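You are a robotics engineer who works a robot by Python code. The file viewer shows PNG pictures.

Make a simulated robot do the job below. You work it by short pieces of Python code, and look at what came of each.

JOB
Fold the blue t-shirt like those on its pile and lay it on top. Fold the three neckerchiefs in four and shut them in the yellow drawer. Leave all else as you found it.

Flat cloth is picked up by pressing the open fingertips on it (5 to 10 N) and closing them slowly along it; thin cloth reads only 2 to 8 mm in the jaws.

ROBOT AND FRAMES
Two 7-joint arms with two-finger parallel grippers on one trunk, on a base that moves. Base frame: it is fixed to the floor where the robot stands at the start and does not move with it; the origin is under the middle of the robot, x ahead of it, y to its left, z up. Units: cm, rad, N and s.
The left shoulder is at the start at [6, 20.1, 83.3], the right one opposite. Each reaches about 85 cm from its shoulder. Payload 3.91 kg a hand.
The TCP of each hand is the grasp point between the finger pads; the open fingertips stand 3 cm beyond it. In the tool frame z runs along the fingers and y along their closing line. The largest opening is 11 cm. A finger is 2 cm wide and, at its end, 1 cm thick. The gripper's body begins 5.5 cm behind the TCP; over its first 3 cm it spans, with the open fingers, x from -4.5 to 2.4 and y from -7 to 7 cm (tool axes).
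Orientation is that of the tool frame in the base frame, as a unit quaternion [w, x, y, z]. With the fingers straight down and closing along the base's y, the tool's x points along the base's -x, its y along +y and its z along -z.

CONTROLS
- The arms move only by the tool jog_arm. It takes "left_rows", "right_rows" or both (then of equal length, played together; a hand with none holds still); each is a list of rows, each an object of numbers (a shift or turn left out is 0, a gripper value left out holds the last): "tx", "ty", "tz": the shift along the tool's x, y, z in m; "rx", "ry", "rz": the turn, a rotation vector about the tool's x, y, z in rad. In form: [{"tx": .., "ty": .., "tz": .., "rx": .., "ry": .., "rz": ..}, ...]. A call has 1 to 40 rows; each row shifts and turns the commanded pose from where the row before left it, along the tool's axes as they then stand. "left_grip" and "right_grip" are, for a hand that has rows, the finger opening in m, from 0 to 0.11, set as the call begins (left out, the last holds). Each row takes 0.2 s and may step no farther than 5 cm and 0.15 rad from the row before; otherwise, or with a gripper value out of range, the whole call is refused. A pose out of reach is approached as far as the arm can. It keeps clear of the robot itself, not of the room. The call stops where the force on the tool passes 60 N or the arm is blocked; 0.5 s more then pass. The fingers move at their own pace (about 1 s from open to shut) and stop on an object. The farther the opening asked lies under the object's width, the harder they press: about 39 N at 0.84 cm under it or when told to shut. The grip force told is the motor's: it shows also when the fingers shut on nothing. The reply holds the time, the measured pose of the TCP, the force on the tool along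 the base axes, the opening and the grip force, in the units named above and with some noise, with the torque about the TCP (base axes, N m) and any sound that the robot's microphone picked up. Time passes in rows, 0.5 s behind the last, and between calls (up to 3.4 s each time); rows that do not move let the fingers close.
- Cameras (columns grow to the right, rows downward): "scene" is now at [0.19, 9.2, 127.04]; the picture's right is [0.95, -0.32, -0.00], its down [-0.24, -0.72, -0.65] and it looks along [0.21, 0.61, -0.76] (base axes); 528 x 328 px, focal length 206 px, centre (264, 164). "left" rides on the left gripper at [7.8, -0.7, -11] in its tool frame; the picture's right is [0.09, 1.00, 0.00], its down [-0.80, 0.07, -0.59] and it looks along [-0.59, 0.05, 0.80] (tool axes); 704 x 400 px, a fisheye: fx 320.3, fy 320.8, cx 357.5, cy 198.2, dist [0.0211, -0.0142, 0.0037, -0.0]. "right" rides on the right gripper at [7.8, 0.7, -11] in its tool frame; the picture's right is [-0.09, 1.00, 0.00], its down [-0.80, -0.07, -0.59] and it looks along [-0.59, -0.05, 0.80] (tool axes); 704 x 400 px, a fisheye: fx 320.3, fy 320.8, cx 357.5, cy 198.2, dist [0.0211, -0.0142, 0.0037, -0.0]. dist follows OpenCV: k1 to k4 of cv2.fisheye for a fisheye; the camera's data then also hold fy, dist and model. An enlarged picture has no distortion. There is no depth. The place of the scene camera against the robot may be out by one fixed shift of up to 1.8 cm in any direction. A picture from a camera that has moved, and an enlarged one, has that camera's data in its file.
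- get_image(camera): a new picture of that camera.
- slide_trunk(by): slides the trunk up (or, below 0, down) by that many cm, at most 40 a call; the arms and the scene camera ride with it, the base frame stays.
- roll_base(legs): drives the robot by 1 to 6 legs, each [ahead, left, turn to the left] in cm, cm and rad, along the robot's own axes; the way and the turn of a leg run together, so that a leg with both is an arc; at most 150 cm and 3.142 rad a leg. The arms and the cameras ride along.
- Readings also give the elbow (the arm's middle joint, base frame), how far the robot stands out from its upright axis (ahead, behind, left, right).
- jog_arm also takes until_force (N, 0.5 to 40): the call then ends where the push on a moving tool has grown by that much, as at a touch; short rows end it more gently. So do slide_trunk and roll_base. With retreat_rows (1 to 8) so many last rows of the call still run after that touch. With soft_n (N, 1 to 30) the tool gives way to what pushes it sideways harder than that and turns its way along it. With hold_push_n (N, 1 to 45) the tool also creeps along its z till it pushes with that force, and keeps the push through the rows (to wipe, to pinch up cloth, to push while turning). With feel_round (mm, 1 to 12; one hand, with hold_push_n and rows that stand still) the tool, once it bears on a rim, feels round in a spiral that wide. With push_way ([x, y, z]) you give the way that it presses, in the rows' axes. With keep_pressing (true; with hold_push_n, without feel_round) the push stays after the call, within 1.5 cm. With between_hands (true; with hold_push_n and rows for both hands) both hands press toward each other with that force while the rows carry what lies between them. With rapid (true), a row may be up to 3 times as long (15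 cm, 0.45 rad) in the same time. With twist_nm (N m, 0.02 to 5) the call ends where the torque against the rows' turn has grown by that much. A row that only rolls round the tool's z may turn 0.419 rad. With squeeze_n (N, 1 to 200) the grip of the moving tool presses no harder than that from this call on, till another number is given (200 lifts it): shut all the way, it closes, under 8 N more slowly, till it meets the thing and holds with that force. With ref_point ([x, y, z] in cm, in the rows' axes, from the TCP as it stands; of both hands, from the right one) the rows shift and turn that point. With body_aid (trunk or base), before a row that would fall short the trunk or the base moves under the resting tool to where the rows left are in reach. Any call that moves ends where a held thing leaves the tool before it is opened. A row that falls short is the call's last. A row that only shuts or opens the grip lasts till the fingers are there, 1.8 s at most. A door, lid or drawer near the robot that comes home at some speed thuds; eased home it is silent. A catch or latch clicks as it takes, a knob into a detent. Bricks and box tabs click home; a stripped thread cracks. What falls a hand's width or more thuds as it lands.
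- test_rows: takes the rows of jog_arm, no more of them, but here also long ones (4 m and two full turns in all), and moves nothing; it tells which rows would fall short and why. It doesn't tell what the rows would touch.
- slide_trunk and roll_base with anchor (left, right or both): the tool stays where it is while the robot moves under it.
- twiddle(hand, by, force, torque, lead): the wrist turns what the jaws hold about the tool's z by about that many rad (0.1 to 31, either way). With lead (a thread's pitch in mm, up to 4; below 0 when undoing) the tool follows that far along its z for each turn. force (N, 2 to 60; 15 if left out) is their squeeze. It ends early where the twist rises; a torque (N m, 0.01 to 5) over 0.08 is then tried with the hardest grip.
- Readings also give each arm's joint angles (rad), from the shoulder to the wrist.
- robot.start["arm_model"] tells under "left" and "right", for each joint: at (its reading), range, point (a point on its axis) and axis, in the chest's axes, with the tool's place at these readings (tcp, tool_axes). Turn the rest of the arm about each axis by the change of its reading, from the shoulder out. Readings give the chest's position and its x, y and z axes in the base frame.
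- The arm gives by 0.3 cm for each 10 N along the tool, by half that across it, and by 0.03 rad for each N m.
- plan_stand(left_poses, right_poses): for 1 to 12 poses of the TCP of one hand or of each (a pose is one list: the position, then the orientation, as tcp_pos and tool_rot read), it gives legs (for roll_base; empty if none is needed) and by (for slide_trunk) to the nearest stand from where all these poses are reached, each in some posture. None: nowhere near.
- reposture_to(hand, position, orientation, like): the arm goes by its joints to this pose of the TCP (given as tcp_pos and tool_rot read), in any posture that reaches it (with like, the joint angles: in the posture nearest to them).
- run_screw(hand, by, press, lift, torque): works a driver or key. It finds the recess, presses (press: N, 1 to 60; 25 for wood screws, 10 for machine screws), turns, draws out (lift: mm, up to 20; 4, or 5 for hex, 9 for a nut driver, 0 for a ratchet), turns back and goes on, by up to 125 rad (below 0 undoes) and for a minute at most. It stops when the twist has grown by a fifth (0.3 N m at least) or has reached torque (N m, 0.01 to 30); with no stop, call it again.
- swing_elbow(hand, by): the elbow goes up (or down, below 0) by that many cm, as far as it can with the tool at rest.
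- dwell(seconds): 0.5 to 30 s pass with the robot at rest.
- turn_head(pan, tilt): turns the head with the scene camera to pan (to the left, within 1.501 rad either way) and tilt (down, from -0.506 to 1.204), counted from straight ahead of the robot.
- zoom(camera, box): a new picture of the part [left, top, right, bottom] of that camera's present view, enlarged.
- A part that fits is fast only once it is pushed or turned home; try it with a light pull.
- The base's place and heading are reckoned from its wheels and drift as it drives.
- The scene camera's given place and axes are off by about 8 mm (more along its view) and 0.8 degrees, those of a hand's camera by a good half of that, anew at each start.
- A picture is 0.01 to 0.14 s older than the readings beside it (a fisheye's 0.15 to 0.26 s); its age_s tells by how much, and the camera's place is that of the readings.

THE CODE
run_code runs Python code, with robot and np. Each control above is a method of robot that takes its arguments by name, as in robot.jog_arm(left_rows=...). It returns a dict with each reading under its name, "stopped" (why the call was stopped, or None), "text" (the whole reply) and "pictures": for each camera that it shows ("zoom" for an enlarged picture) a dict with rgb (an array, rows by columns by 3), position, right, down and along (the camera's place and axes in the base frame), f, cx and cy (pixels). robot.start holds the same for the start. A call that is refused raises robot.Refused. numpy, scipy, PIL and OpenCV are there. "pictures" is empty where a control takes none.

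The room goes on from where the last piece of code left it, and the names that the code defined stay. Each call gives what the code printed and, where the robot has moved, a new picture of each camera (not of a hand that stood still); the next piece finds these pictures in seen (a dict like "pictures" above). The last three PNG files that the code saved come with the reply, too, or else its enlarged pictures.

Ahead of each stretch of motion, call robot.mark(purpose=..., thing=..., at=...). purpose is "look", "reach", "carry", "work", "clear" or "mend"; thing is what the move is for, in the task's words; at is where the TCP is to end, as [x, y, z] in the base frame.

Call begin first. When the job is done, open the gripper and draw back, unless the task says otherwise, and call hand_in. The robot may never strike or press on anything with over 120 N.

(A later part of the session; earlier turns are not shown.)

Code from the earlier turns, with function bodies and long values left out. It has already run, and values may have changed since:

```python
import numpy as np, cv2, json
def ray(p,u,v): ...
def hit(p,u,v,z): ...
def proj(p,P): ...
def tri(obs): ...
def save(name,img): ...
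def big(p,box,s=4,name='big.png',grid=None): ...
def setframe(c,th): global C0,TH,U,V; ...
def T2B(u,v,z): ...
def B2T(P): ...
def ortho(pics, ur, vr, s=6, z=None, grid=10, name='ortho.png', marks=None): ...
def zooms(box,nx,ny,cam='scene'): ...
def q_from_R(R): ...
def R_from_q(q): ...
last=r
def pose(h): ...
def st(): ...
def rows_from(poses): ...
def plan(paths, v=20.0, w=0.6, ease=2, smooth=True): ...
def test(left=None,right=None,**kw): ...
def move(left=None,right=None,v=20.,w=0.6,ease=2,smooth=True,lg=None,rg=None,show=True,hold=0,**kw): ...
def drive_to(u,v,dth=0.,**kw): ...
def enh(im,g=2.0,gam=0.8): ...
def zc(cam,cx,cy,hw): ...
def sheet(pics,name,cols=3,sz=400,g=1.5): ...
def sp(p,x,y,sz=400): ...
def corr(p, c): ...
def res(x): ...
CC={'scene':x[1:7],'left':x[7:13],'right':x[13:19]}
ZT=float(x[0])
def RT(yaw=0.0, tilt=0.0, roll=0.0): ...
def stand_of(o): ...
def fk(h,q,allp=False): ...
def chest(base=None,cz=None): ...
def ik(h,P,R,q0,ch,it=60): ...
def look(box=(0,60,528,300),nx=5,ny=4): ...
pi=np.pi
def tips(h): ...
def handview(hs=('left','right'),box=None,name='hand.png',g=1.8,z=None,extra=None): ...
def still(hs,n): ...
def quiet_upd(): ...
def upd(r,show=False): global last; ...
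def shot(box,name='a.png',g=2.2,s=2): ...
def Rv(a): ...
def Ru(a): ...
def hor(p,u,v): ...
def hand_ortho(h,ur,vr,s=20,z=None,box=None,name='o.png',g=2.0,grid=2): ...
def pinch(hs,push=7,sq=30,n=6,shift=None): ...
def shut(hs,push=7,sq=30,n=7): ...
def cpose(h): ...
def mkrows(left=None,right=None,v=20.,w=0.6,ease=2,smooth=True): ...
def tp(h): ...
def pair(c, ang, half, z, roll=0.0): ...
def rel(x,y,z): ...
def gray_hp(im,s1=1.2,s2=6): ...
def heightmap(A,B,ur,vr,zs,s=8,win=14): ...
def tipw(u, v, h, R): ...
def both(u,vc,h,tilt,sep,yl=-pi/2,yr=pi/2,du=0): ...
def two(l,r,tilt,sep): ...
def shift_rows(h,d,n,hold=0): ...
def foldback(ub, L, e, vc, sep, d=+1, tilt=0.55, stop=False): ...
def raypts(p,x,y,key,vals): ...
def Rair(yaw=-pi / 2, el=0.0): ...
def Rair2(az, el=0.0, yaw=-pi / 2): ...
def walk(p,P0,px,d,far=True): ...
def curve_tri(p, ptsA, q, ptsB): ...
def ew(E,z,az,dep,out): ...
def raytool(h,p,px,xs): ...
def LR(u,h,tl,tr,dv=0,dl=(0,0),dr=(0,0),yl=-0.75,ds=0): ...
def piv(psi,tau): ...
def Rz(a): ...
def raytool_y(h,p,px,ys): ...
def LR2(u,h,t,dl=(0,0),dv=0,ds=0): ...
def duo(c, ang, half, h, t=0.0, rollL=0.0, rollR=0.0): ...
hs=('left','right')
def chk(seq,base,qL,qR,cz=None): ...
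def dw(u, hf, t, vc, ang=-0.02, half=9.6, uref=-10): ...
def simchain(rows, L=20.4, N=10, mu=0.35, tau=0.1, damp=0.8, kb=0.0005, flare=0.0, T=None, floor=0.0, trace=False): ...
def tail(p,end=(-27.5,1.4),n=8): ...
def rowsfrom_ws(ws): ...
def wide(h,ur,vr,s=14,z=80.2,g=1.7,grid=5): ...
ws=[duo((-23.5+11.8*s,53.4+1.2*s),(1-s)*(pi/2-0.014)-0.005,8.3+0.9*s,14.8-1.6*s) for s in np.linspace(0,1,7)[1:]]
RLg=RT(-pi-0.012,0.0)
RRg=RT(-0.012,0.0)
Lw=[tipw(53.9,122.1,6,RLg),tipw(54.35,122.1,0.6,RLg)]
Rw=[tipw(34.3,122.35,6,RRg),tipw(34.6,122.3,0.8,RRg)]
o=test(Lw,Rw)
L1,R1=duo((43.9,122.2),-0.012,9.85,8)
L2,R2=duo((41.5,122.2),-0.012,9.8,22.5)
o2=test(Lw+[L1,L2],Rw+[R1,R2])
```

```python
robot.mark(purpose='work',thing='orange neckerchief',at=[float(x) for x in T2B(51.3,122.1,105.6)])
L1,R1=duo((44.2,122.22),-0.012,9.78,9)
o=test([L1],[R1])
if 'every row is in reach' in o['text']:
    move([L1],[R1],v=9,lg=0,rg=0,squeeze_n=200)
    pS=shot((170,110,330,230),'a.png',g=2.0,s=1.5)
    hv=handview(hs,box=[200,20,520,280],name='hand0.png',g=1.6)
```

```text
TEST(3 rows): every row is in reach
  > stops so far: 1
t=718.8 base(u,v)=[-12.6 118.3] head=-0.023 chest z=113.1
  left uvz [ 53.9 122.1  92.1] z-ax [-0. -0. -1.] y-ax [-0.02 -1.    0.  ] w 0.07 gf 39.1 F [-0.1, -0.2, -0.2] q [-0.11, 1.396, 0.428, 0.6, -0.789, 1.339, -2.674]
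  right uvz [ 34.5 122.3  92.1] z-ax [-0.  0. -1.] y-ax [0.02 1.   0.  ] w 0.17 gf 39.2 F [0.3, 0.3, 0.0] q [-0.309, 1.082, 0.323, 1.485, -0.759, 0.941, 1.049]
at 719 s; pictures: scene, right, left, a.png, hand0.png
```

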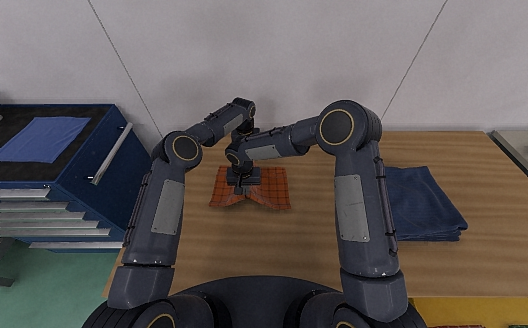

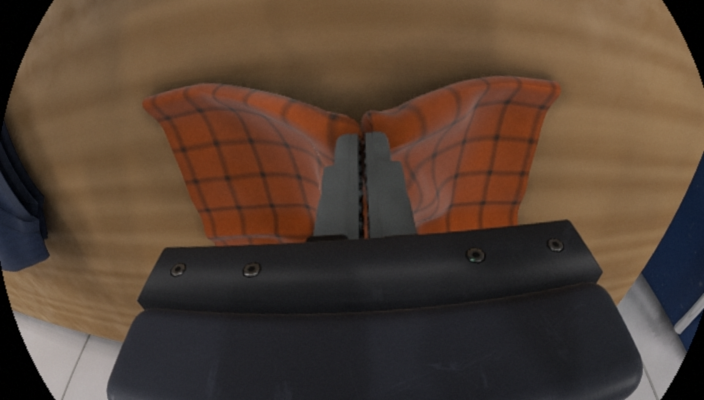

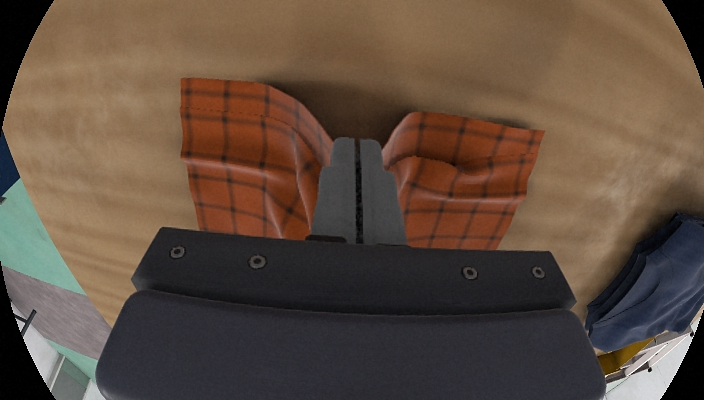

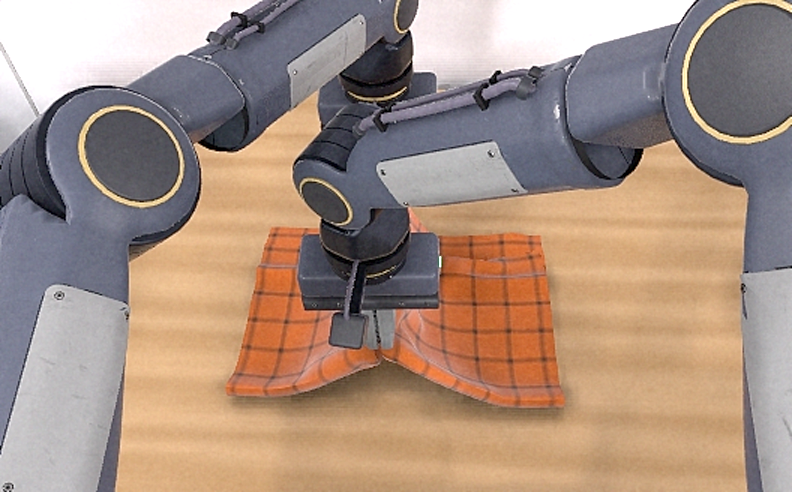

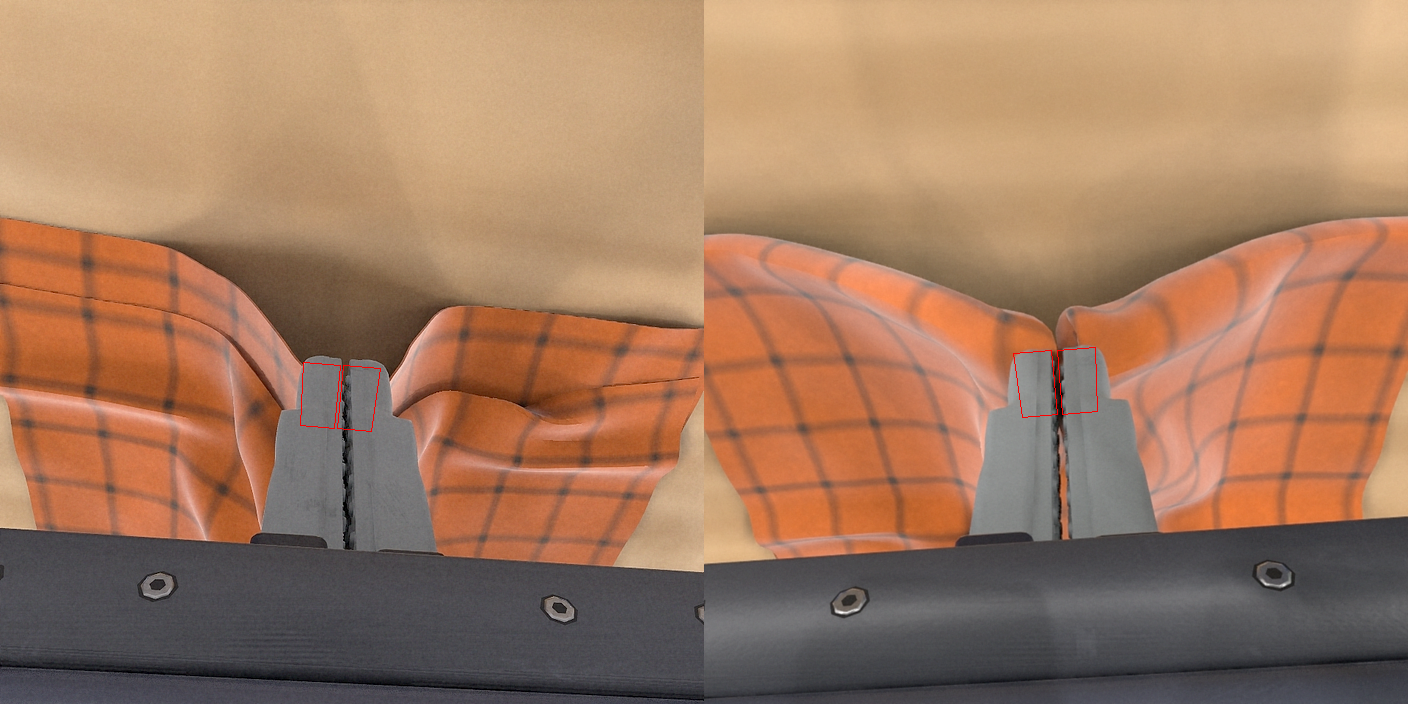

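```python
L2,R2=duo((41.8,122.22),-0.012,9.75,23)
o=test([L2],[R2])
if 'every row is in reach' in o['text']:
    move([L2],[R2],v=10)
    pS=shot((170,110,330,230),'a.png',g=2.0,s=1.5)
    hv=handview(hs,box=[230,0,490,240],name='hand0.png',g=1.6)
```

```text
TEST(4 rows): every row is in reach
  > stops so far: 1
t=721.4 base(u,v)=[-12.6 118.3] head=-0.023 chest z=113.0
  left uvz [ 51.5 122.1 106.1] z-ax [ 0.    0.01 -1.  ] y-ax [-0.01 -1.   -0.01] w 0.07 gf 39.5 F [0.0, -0.4, -0.1] q [-0.178, 1.15, 0.447, 0.674, -0.733, 1.538, -2.635]
  right uvz [ 32.1 122.3 106. ] z-ax [-0.01  0.   -1.  ] y-ax [0.01 1.   0.  ] w 0.17 gf 38.7 F [0.3, 0.0, -0.1] q [-0.351, 0.82, 0.438, 1.487, -0.623, 1.213, 1.005]
at 723 s; pictures: scene, right, left, a.png, hand0.png
```

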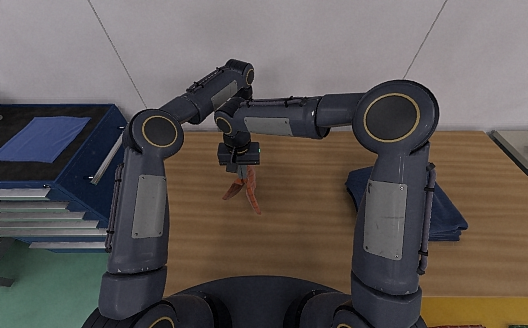

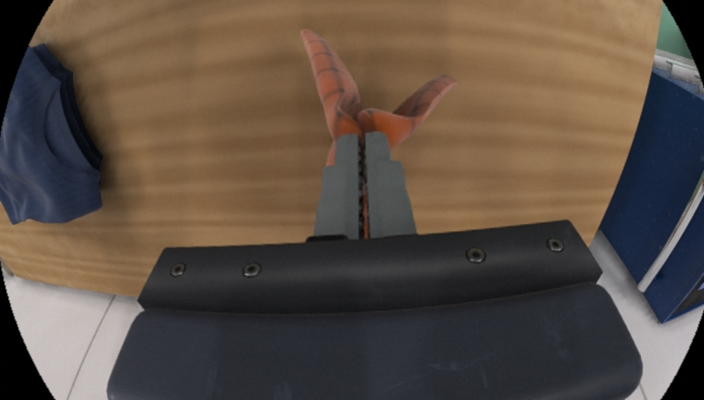

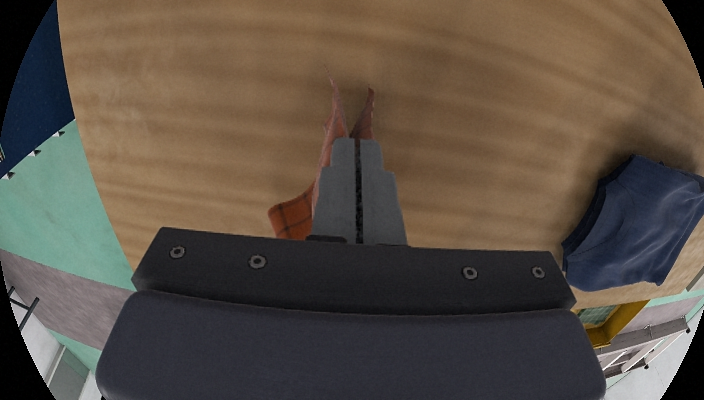

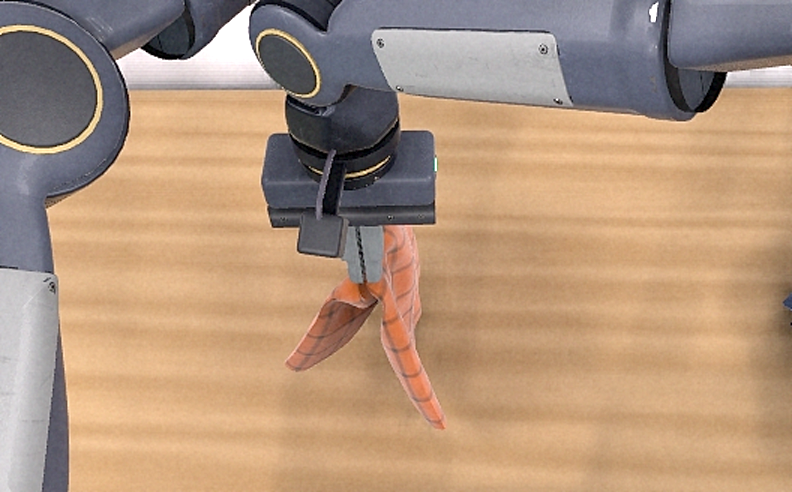

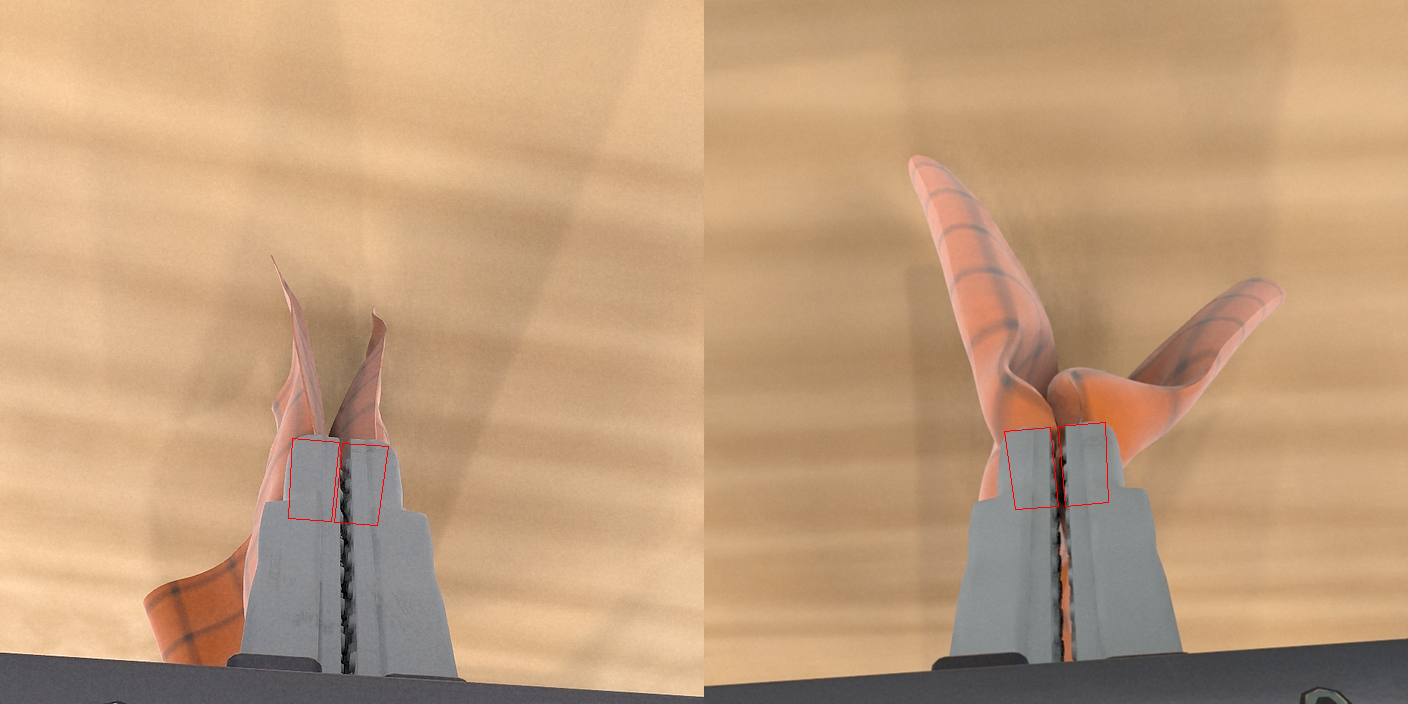

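```python
for nm,obs in dict(tubeR=[(hv['right'],915-704,157),(pS,443/1.5,429/1.5)],tubeL=[(hv['right'],1278-704,288),(pS,289/1.5,368/1.5)]).items():
    X,e=tri(obs); print(nm,B2T(X).round(2),np.round(e,2))
print(raypts(hv['left'],272,255,'z',[82.5,84]),raypts(hv['left'],375,308,'z',[82.5,84]))
def inl(uc,v,z,t=0.,ang=-0.019,half=9.75,vref=25.):
    # in-line pair; z = fingertip height; t: fingers toward +v
    c=np.array([uc-ang*(v-vref),v]); d=np.array([np.cos(ang),np.sin(ang)])
    RL=Rz(ang)@Ru(t)@RT(-pi); RR=Rz(ang)@Ru(t)@RT(0)
    a=c+half*d; b=c-half*d; h=z-ZT-0.1
    return tipw(a[0],a[1],h,RL),tipw(b[0],b[1],h,RR)
SWO=[(-9.8,91.2,0),(-8.4,91.2,0.12),(-4.3,91.2,0.24),(0,91.1,0.35),(-3.8,88.2,0.34),(-6.8,84.9,0.30),(-9.3,82.1,0.25),(-11.4,79.8,0.2),(-13.1,78.1,0.17),(-14.1,77.1,0.15),(-17.6,73.6,0.12),(-20.4,70.8,0.1),(-23,71.6,0.02),(-20,84,0)]
bu,bv=-12.6,118.3
for ahead,rev in ((48.2,8.5),(48.2,5),(46,8.5)):
    ws=[inl(bu+ahead,bv+rev-0.023*ahead+s[0],s[1]+13,s[2],ang=-0.023,vref=bv) for s in SWO]
    print(ahead,rev); test([w[0] for w in ws],[w[1] for w in ws])
qL=np.array(last['left_joint angles']); qR=np.array(last['right_joint angles'])
ws=[inl(bu+48.2,bv+8.5-1.1+s[0],s[1]+13,s[2],ang=-0.023,vref=bv) for s in SWO]
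_=chk(ws,(bu,bv,-0.023),qL,qR)
```

```text
tubeR [ 27.61 117.1   83.62] [0.01 0.01]
tubeL [ 33.77 131.74  84.98] [0.3 0.3]
[array([ 51.7, 125.3,  82.5]), array([ 52. , 125.2,  84. ])] [array([ 49.7, 120.4,  82.5]), array([ 50.1, 120.5,  84. ])]
48.2 8.5
TEST(21 rows): every row is in reach
48.2 5
TEST(24 rows): every row is in reach
46 8.5
TEST(22 rows): every row is in reach
[ 45.3 115.7 107.2] 0.0 0.0 [-0.25  1.06  0.47  0.93 -0.71  1.46 -2.43] | [ 25.8 116.1 107.2] 0.02 0.0 [-0.26  0.59  0.47  1.8  -0.58  1.12  1.03]
[ 45.3 116.7 107.2] 0.0 0.0 [-0.3   1.08  0.42  0.9  -0.76  1.53 -2.43] | [ 25.8 117.2 107.2] 0.0 0.0 [-0.2   0.57  0.51  1.83 -0.53  1.02  0.98]
[ 45.4 120.5 107.1] 0.0 0.0 [-0.29  1.05  0.37  0.94 -0.82  1.57 -2.45] | [ 25.9 120.9 107.1] 0.0 0.0 [-0.2   0.61  0.54  1.81 -0.49  0.92  0.99]
[ 45.5 124.4 106.9] 0.0 0.0 [-0.27  1.02  0.32  1.   -0.87  1.59 -2.46] | [ 26.  124.9 106.9] 0.0 0.0 [-0.22  0.67  0.57  1.79 -0.47  0.82  1.01]
[ 45.4 120.7 104. ] 0.0 0.0 [-0.31  1.11  0.32  0.95 -0.87  1.57 -2.41] | [ 25.9 121.1 104. ] 0.0 0.0 [-0.12  0.65  0.55  1.89 -0.5   0.75  0.95]
[ 45.3 117.8 100.8] 0.0 0.0 [-0.33  1.19  0.33  0.92 -0.86  1.51 -2.37] | [ 25.8 118.2 100.8] 0.0 0.0 [-0.09  0.67  0.49  1.95 -0.55  0.69  0.94]
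[ 45.3 115.4  98. ] 0.0 0.0 [-0.33  1.25  0.35  0.89 -0.85  1.46 -2.35] | [ 25.8 115.9  98. ] 0.0 0.0 [-0.08  0.69  0.43  1.99 -0.62  0.65  0.94]
[ 45.2 113.5  95.7] 0.0 0.0 [-0.33  1.3   0.36  0.87 -0.84  1.41 -2.33] | [ 25.7 113.9  95.7] 0.0 0.0 [-0.08  0.71  0.36  2.01 -0.68  0.62  0.96]
[ 45.2 111.9  94.1] 0.0 0.0 [-0.34  1.34  0.37  0.84 -0.84  1.38 -2.33] | [ 25.7 112.3  94.1] 0.0 0.0 [-0.08  0.73  0.32  2.02 -0.72  0.6   0.97]
[ 45.2 110.9  93.1] 0.02 0.0 [-0.34  1.37  0.38  0.82 -0.84  1.36 -2.32] | [ 25.7 111.4  93.1] 0.0 0.0 [-0.08  0.75  0.29  2.03 -0.75  0.58  0.97]
[ 45.1 107.5  89.6] 0.01 0.0 [-0.38  1.49  0.39  0.69 -0.83  1.33 -2.32] | [ 25.6 108.   89.6] 0.0 0.0 [-0.04  0.79  0.19  2.05 -0.84  0.5   0.97]
[ 45.  104.8  86.8] 0.01 0.0 [-0.42  1.61  0.39  0.55 -0.82  1.34 -2.35] | [ 25.5 105.2  86.8] 0.0 0.0 [-0.01  0.84  0.12  2.06 -0.92  0.43  0.96]
[ 45.  102.4  87.6] 0.0 0.0 [-0.43  1.62  0.43  0.51 -0.8   1.31 -2.36] | [ 25.5 102.9  87.6] 0.0 0.0 [-0.03  0.8   0.08  2.07 -0.93  0.49  0.97]
[ 45.1 105.5 100. ] 0.0 0.0 [-0.41  1.34  0.47  0.68 -0.76  1.43 -2.35] | [ 25.6 105.9 100. ] 0.0 0.0 [-0.06  0.53  0.31  2.03 -0.66  0.86  0.85]
at 723 s; pictures: scene
```

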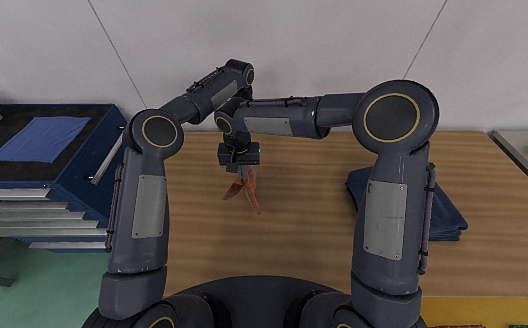

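```python
robot.mark(purpose='carry',thing='orange neckerchief',at=[float(x) for x in T2B(-7.3,16.2,73.8)])
w=inl(34.4,116.5,103.1,0,ang=-0.021,vref=116.5)
o=test([w[0]],[w[1]])
def legs_to(pts):
    x,y,t=last['robot x, y, heading']; p=np.array([x,y]); out=[]
    for u,v in pts:
        P=T2B(u,v,0)[:2]; d=P-p; c,s=np.cos(t),np.sin(t); out.append([float(c*d[0]+s*d[1]),float(-s*d[0]+c*d[1]),0.0]); p=P
    return out
if 'every row is in reach' in o['text']:
    r=move([w[0]],[w[1]],v=12)
    if not r['stopped'] and last['left_width']>0.03:
        lg_=legs_to([(-50,88),(-64.3,28.8)]); print(np.round(lg_,1))
        upd(robot.roll_base(legs=lg_),show=True)
        pS=shot((150,100,370,300),'a.png',g=2.0,s=1.6)
```

```text
TEST(3 rows): every row is in reach
  > stops so far: 1
t=724.5 base(u,v)=[-12.6 118.3] head=-0.023 chest z=113.1
  left uvz [ 44.1 116.3 106.1] z-ax [ 0.01 -0.   -1.  ] y-ax [-0.02 -1.    0.  ] w 0.07 gf 38.9 F [0.0, -0.2, 0.2] q [-0.218, 1.019, 0.497, 1.049, -0.735, 1.398, -2.375]
  right uvz [ 24.7 116.7 106. ] z-ax [ 0.  0. -1.] y-ax [0.02 1.   0.  ] w 0.17 gf 38.8 F [0.3, 0.6, 0.2] q [-0.257, 0.586, 0.487, 1.861, -0.611, 1.08, 1.079]
[[-36.7 -31.2   0. ]
 [-12.9 -59.5   0. ]]
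  > stops so far: 1
t=730.7 base(u,v)=[-64.3  29. ] head=-0.026 chest z=113.1
  left uvz [ -7.2  26.7 106.1] z-ax [ 0.01 -0.   -1.  ] y-ax [-0.02 -1.    0.  ] w 0.07 gf 38.6 F [0.3, -0.1, -0.1] q [-0.218, 1.021, 0.497, 1.047, -0.735, 1.398, -2.377]
  right uvz [-26.6  27.2 106.1] z-ax [ 0.  0. -1.] y-ax [0.02 1.   0.  ] w 0.17 gf 39.3 F [0.1, 0.5, 0.1] q [-0.257, 0.585, 0.487, 1.861, -0.609, 1.082, 1.079]
at 732 s; pictures: scene, right, left, a.png
```

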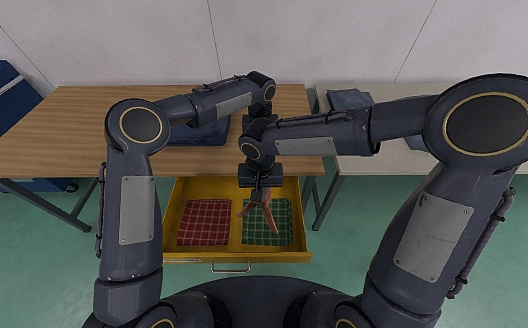

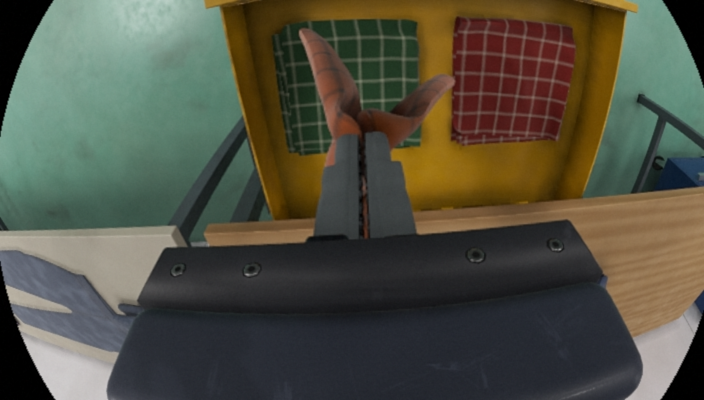

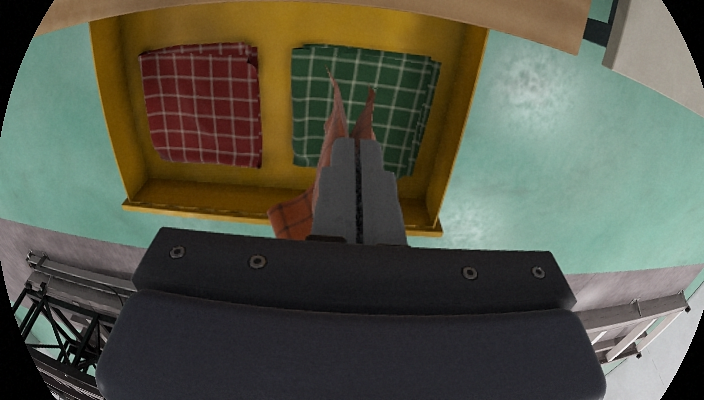

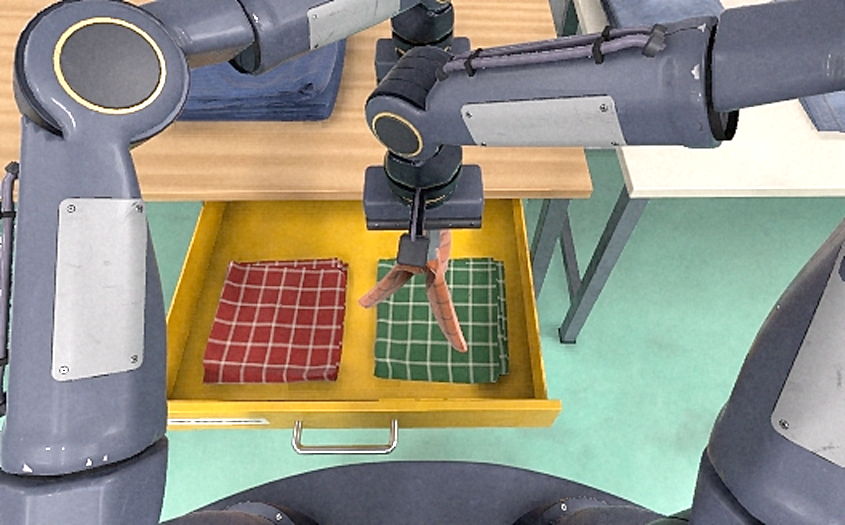

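```python
a=wide('left',(-38,2),(5,70),s=11,z=68,g=2.0); b=wide('right',(-38,2),(5,70),s=11,z=68,g=2.0)
save('h.png',np.hstack([a,b]))
pR=corr(robot.zoom(camera='right',box=[190,0,450,260])['pictures']['zoom'],CC['right'])
pL=corr(robot.zoom(camera='left',box=[270,0,530,260])['pictures']['zoom'],CC['left'])
save('b.png',np.hstack([enh(pL['rgb'],2.0),enh(pR['rgb'],2.0)]))
```

```text
at 732 s; pictures: h.png, b.png
```

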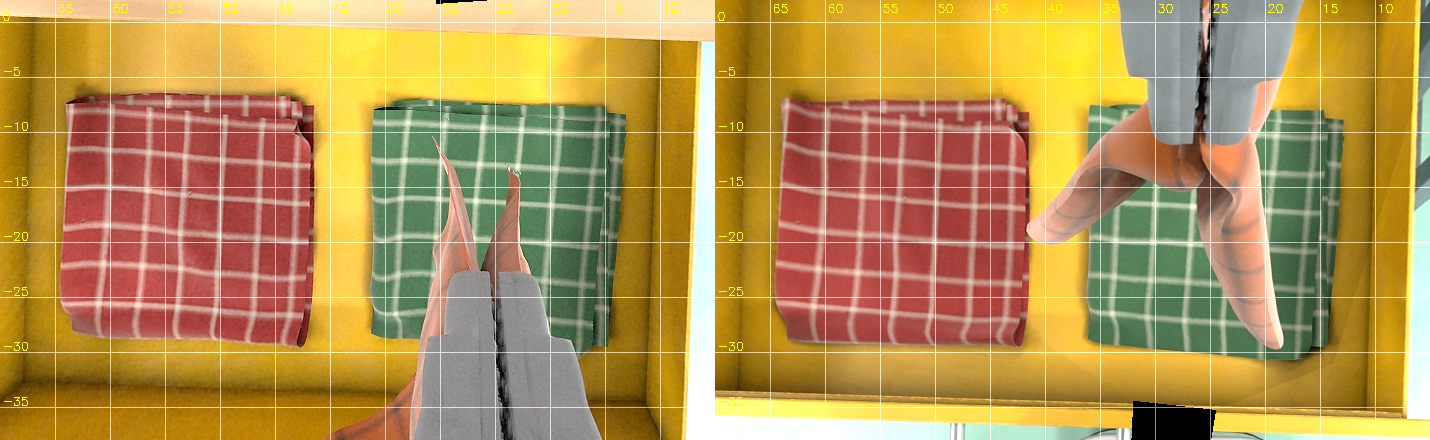

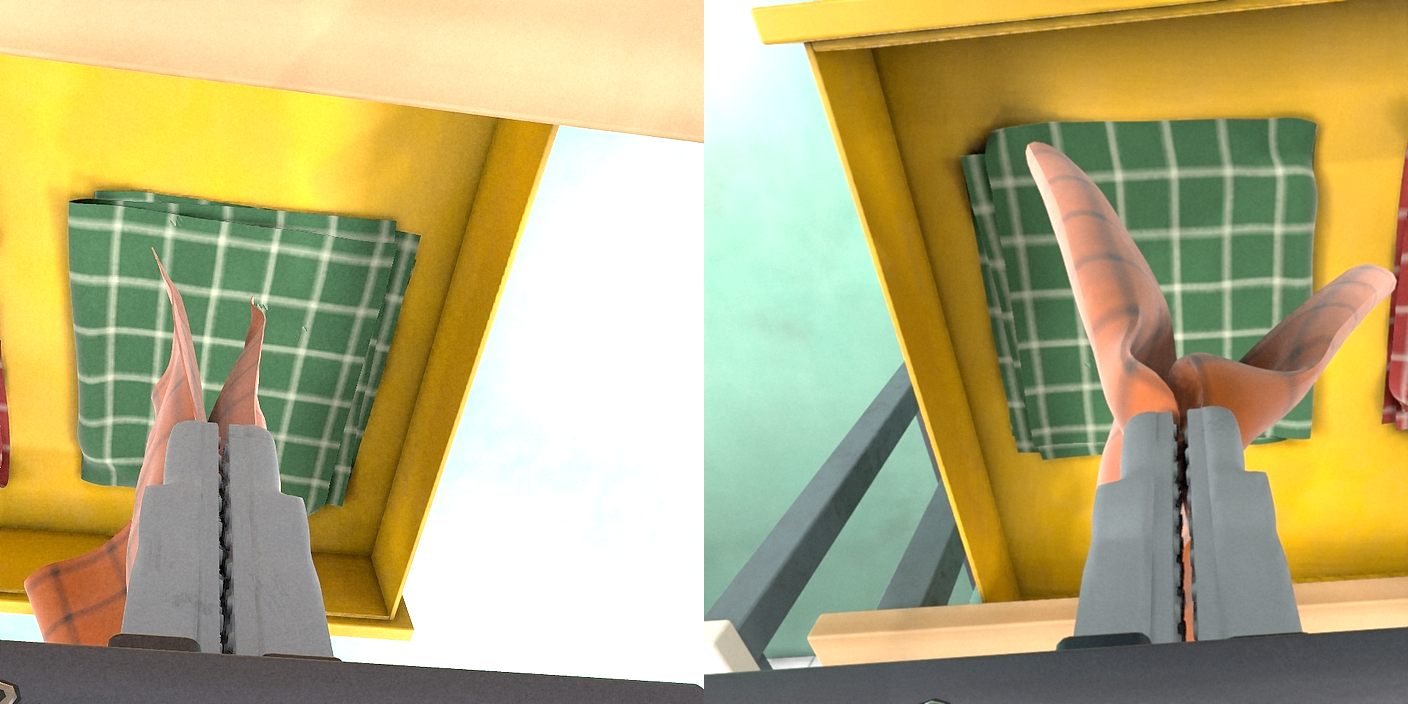

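```python
r=upd(robot.slide_trunk(by=-12),show=True)
def mk(rev,z0=91.1):
    return [(27,z0),(rev-8.6,z0),(rev-4.4,z0),(rev,z0-0.1),(rev-3.8,88.1),(rev-6.7,84.7),(rev-9.1,81.9),(rev-11.1,79.6),(rev-12.7,77.9),(rev-13.6,77.0)]
for rev in (36.3,):
    rows=mk(rev)
    for tau,kb in ((0.06,0.003),(0.12,0.01)):
        for L in (19.5,20.5):
            for mu in (0.35,0.7):
                f,X=simchain(rows,L=L,tau=tau,kb=kb,floor=68.2,mu=mu); print(rev,tau,kb,L,mu,f[:3],'tip',X[-1,0].round(1),'min',X[:,0].min().round(1))
hv=handview(hs,box=[200,0,520,240],name='hand0.png',g=2.2)
```

```text
> stops so far: 1
t=734.3 base(u,v)=[-64.3  29.1] head=-0.026 chest z=101.1
  left uvz [-7.3 26.6 94.2] z-ax [ 0.01 -0.   -1.  ] y-ax [-0.03 -1.    0.  ] w 0.07 gf 38.8 F [0.2, -0.3, 0.1] q [-0.22, 1.021, 0.497, 1.047, -0.733, 1.398, -2.375]
  right uvz [-26.7  27.1  94.2] z-ax [ 0.  0. -1.] y-ax [0.02 1.   0.  ] w 0.17 gf 39.5 F [0.0, 0.5, -0.1] q [-0.258, 0.583, 0.485, 1.861, -0.607, 1.082, 1.075]
36.3 0.06 0.003 19.5 0.35 (0.97, 0.45, np.float64(37.2)) tip 33.7 min 21.6
36.3 0.06 0.003 19.5 0.7 (0.97, 0.45, np.float64(37.2)) tip 35.1 min 22.5
36.3 0.06 0.003 20.5 0.35 (0.95, 0.57, np.float64(39.1)) tip 35.3 min 22.0
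36.3 0.06 0.003 20.5 0.7 (0.95, 0.57, np.float64(39.1)) tip 36.7 min 22.6
36.3 0.12 0.01 19.5 0.35 (1.03, 0.23, np.float64(36.1)) tip 35.1 min 22.3
36.3 0.12 0.01 19.5 0.7 (1.03, 0.23, np.float64(36.1)) tip 35.4 min 22.5
36.3 0.12 0.01 20.5 0.35 (0.98, 0.31, np.float64(38.1)) tip 37.3 min 22.7
36.3 0.12 0.01 20.5 0.7 (0.98, 0.31, np.float64(38.1)) tip 37.4 min 22.7
at 735 s; pictures: scene, right, left, hand0.png
```

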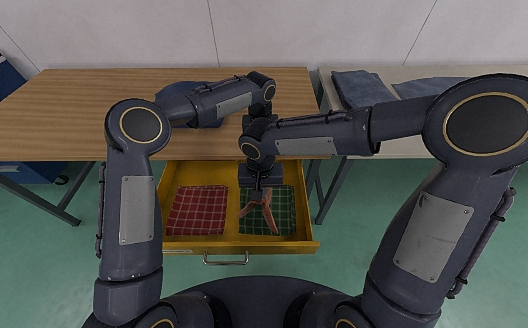

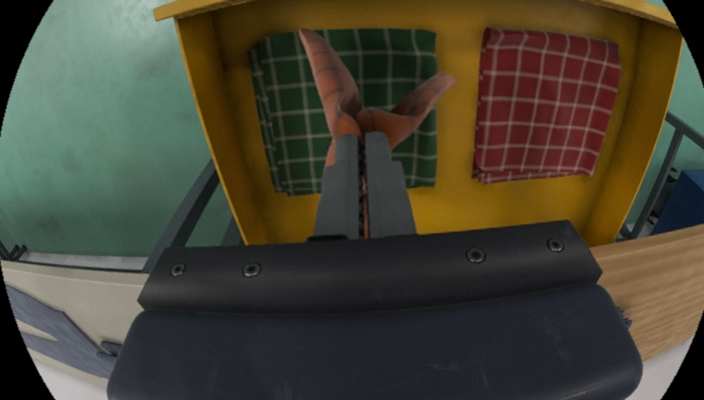

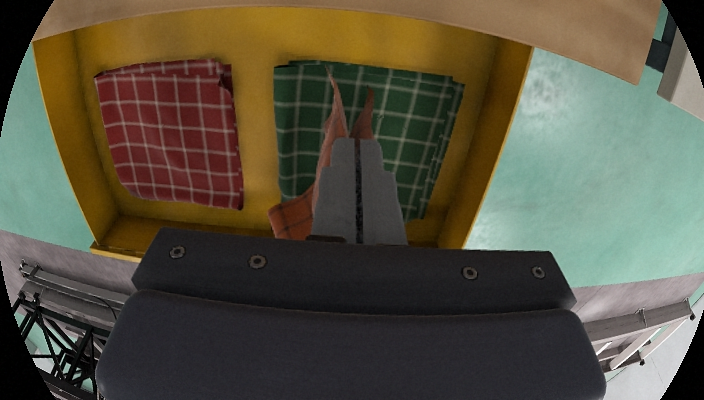

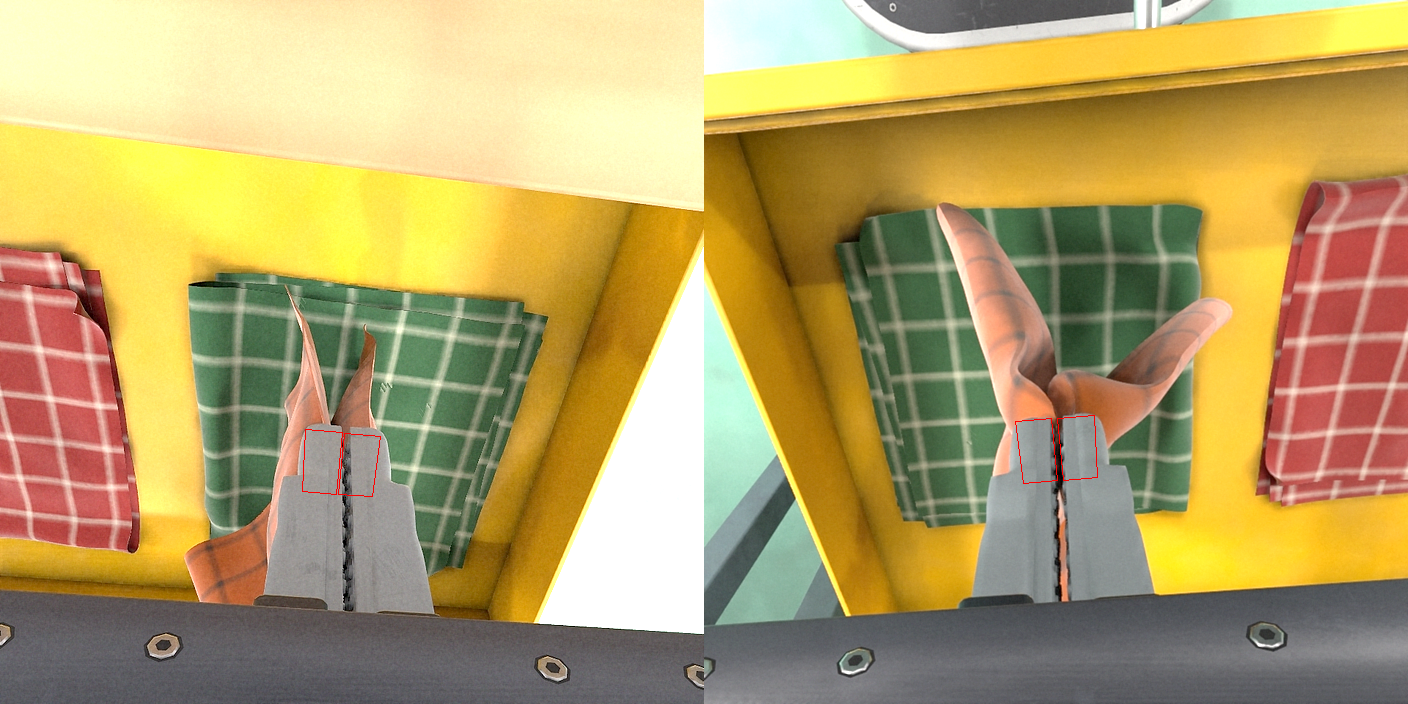

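```python
P=[(-17.15,27.9,91.2,0.12),(-17.4,32.1,91.2,0.24),(-17.6,36.5,91.0,0.35),(-17.7,32.7,88.1,0.34),(-17.7,29.8,84.7,0.30),(-17.7,27.4,81.9,0.25),(-17.7,25.4,79.6,0.2),(-17.7,23.8,77.9,0.17),(-17.7,22.9,77.0,0.15)]
ws=[inl(*s,ang=-0.028,half=9.72) for s in P]
rw=rowsfrom_ws(ws)
o=robot.test_rows(**rw); print(o['text'])
if 'every row is in reach' in o['text']:
    upd(robot.jog_arm(**rw),show=True)
    shot((190,150,330,265),'a.png',g=2.0,s=1.7)
    hv=handview(hs,box=[160,10,560,240],name='hand0.png',g=2.2)
```

```text
every row is in reach
  > stops so far: 1
t=737.5 base(u,v)=[-64.3  29.1] head=-0.026 chest z=101.1
  left uvz [-8.1 22.2 79.9] z-ax [ 0.    0.15 -0.99] y-ax [-0.03 -0.99 -0.15] w 0.07 gf 39.1 F [0.5, -0.1, 0.0] q [-0.319, 1.323, 0.38, 0.97, -0.857, 1.288, -2.246]
  right uvz [-27.4  22.8  79.8] z-ax [ 0.    0.16 -0.99] y-ax [0.02 0.99 0.16] w 0.17 gf 39.1 F [0.0, 0.4, 0.2] q [-0.124, 0.761, 0.251, 2.089, -0.808, 0.508, 1.059]
at 738 s; pictures: scene, right, left, a.png, hand0.png
```

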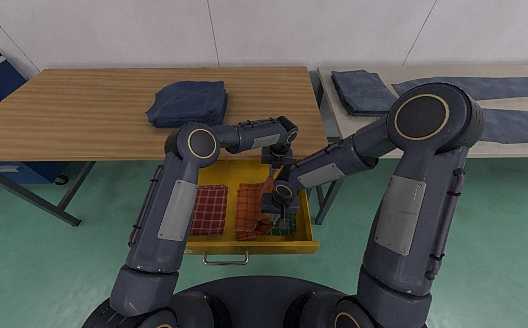

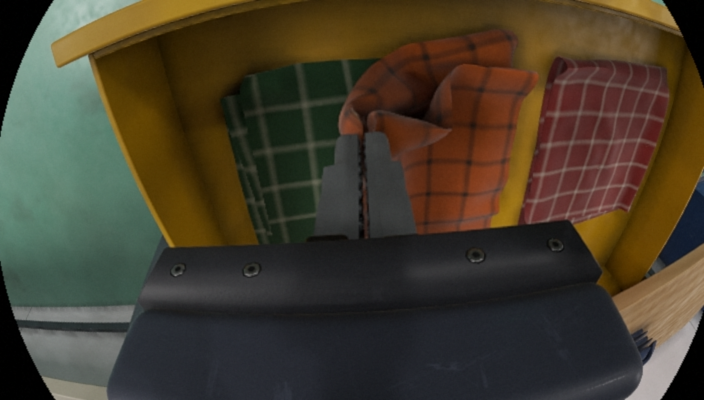

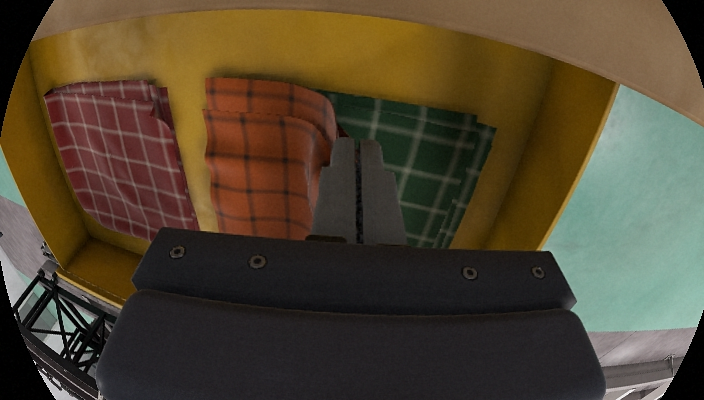

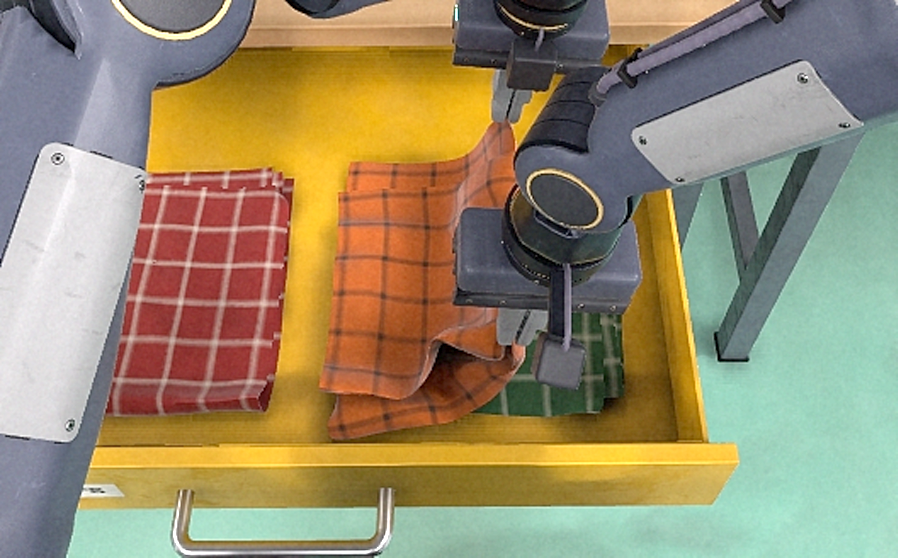

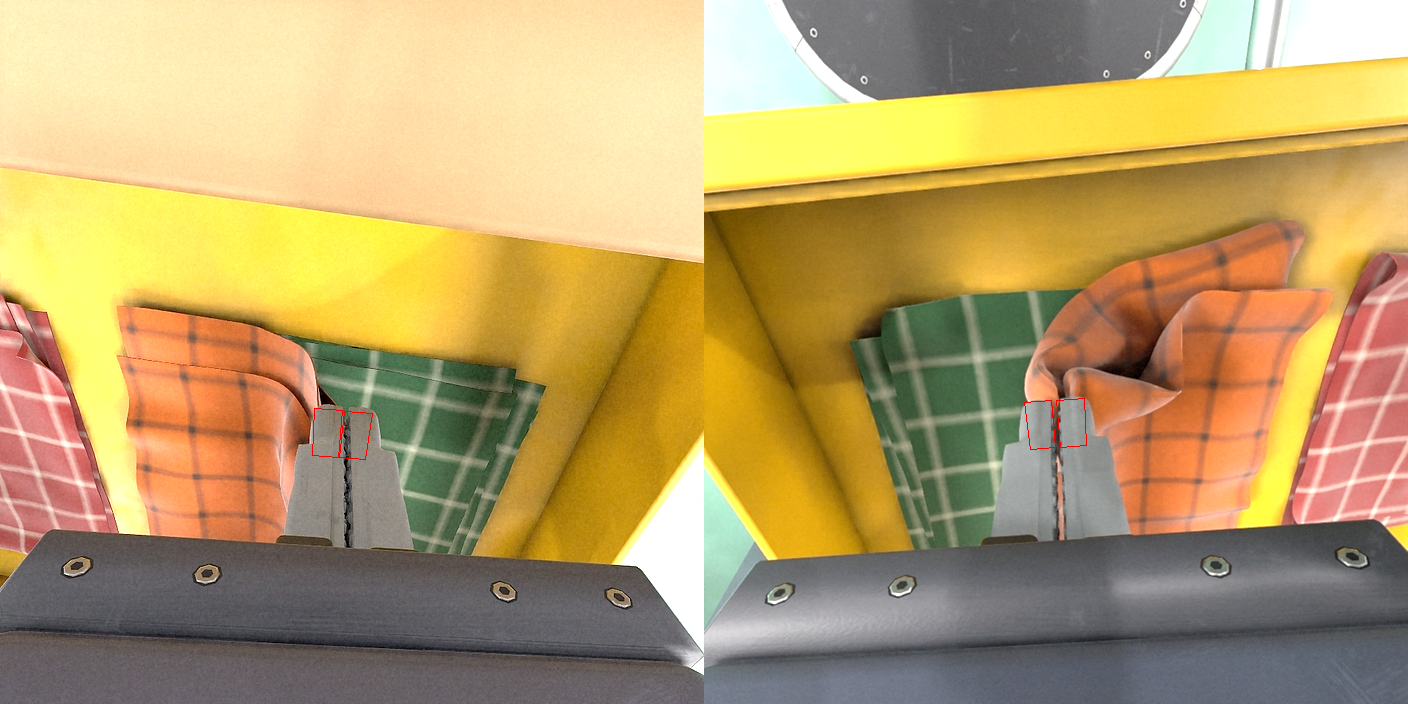

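```python
for nm,h,x,y in [('low tube','right',1300-704,228),('top tube','right',1330-704,293),('far inner','left',118,306),('far outer','left',118,356)]:
    print(nm,raypts(hv[h],x,y,'z',[67.5,69]))
ws=[inl(-17.7,*s,ang=-0.028,half=9.72) for s in [(20.2,75.2,0.14),(17.8,72.8,0.12),(16.3,70.9,0.1)]]
Lw=[w[0] for w in ws]; Rw=[w[1] for w in ws]
o=test(Lw,Rw)
if 'every row is in reach' in o['text']:
    move(Lw,Rw,v=7)
    shot((190,150,330,265),'a.png',g=2.0,s=1.7)
    hv=handview(hs,box=[110,0,610,240],name='hand0.png',g=2.2)
```

```text
low tube [array([-31.1,  38.1,  67.5]), array([-31.4,  37.1,  69. ])]
top tube [array([-27.6,  40.8,  67.5]), array([-28. ,  39.6,  69. ])]
far inner [array([-7. , 37. , 67.5]), array([-6.6, 36. , 69. ])]
far outer [array([-10. ,  37.8,  67.5]), array([-9.4, 36.7, 69. ])]
TEST(3 rows): every row is in reach
  > stops so far: 1
t=740.2 base(u,v)=[-64.3  29.1] head=-0.026 chest z=101.1
  left uvz [-8.3 15.7 73.9] z-ax [ 0.   0.1 -1. ] y-ax [-0.03 -0.99 -0.1 ] w 0.07 gf 38.6 F [0.2, -0.1, 0.2] q [-0.4, 1.548, 0.387, 0.728, -0.843, 1.255, -2.255]
  right uvz [-27.7  16.2  73.9] z-ax [ 0.    0.09 -1.  ] y-ax [0.03 1.   0.09] w 0.17 gf 38.9 F [0.1, 0.5, 0.3] q [-0.07, 0.852, 0.058, 2.122, -1.005, 0.353, 1.089]
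at 740 s; pictures: scene, right, left, a.png, hand0.png
```

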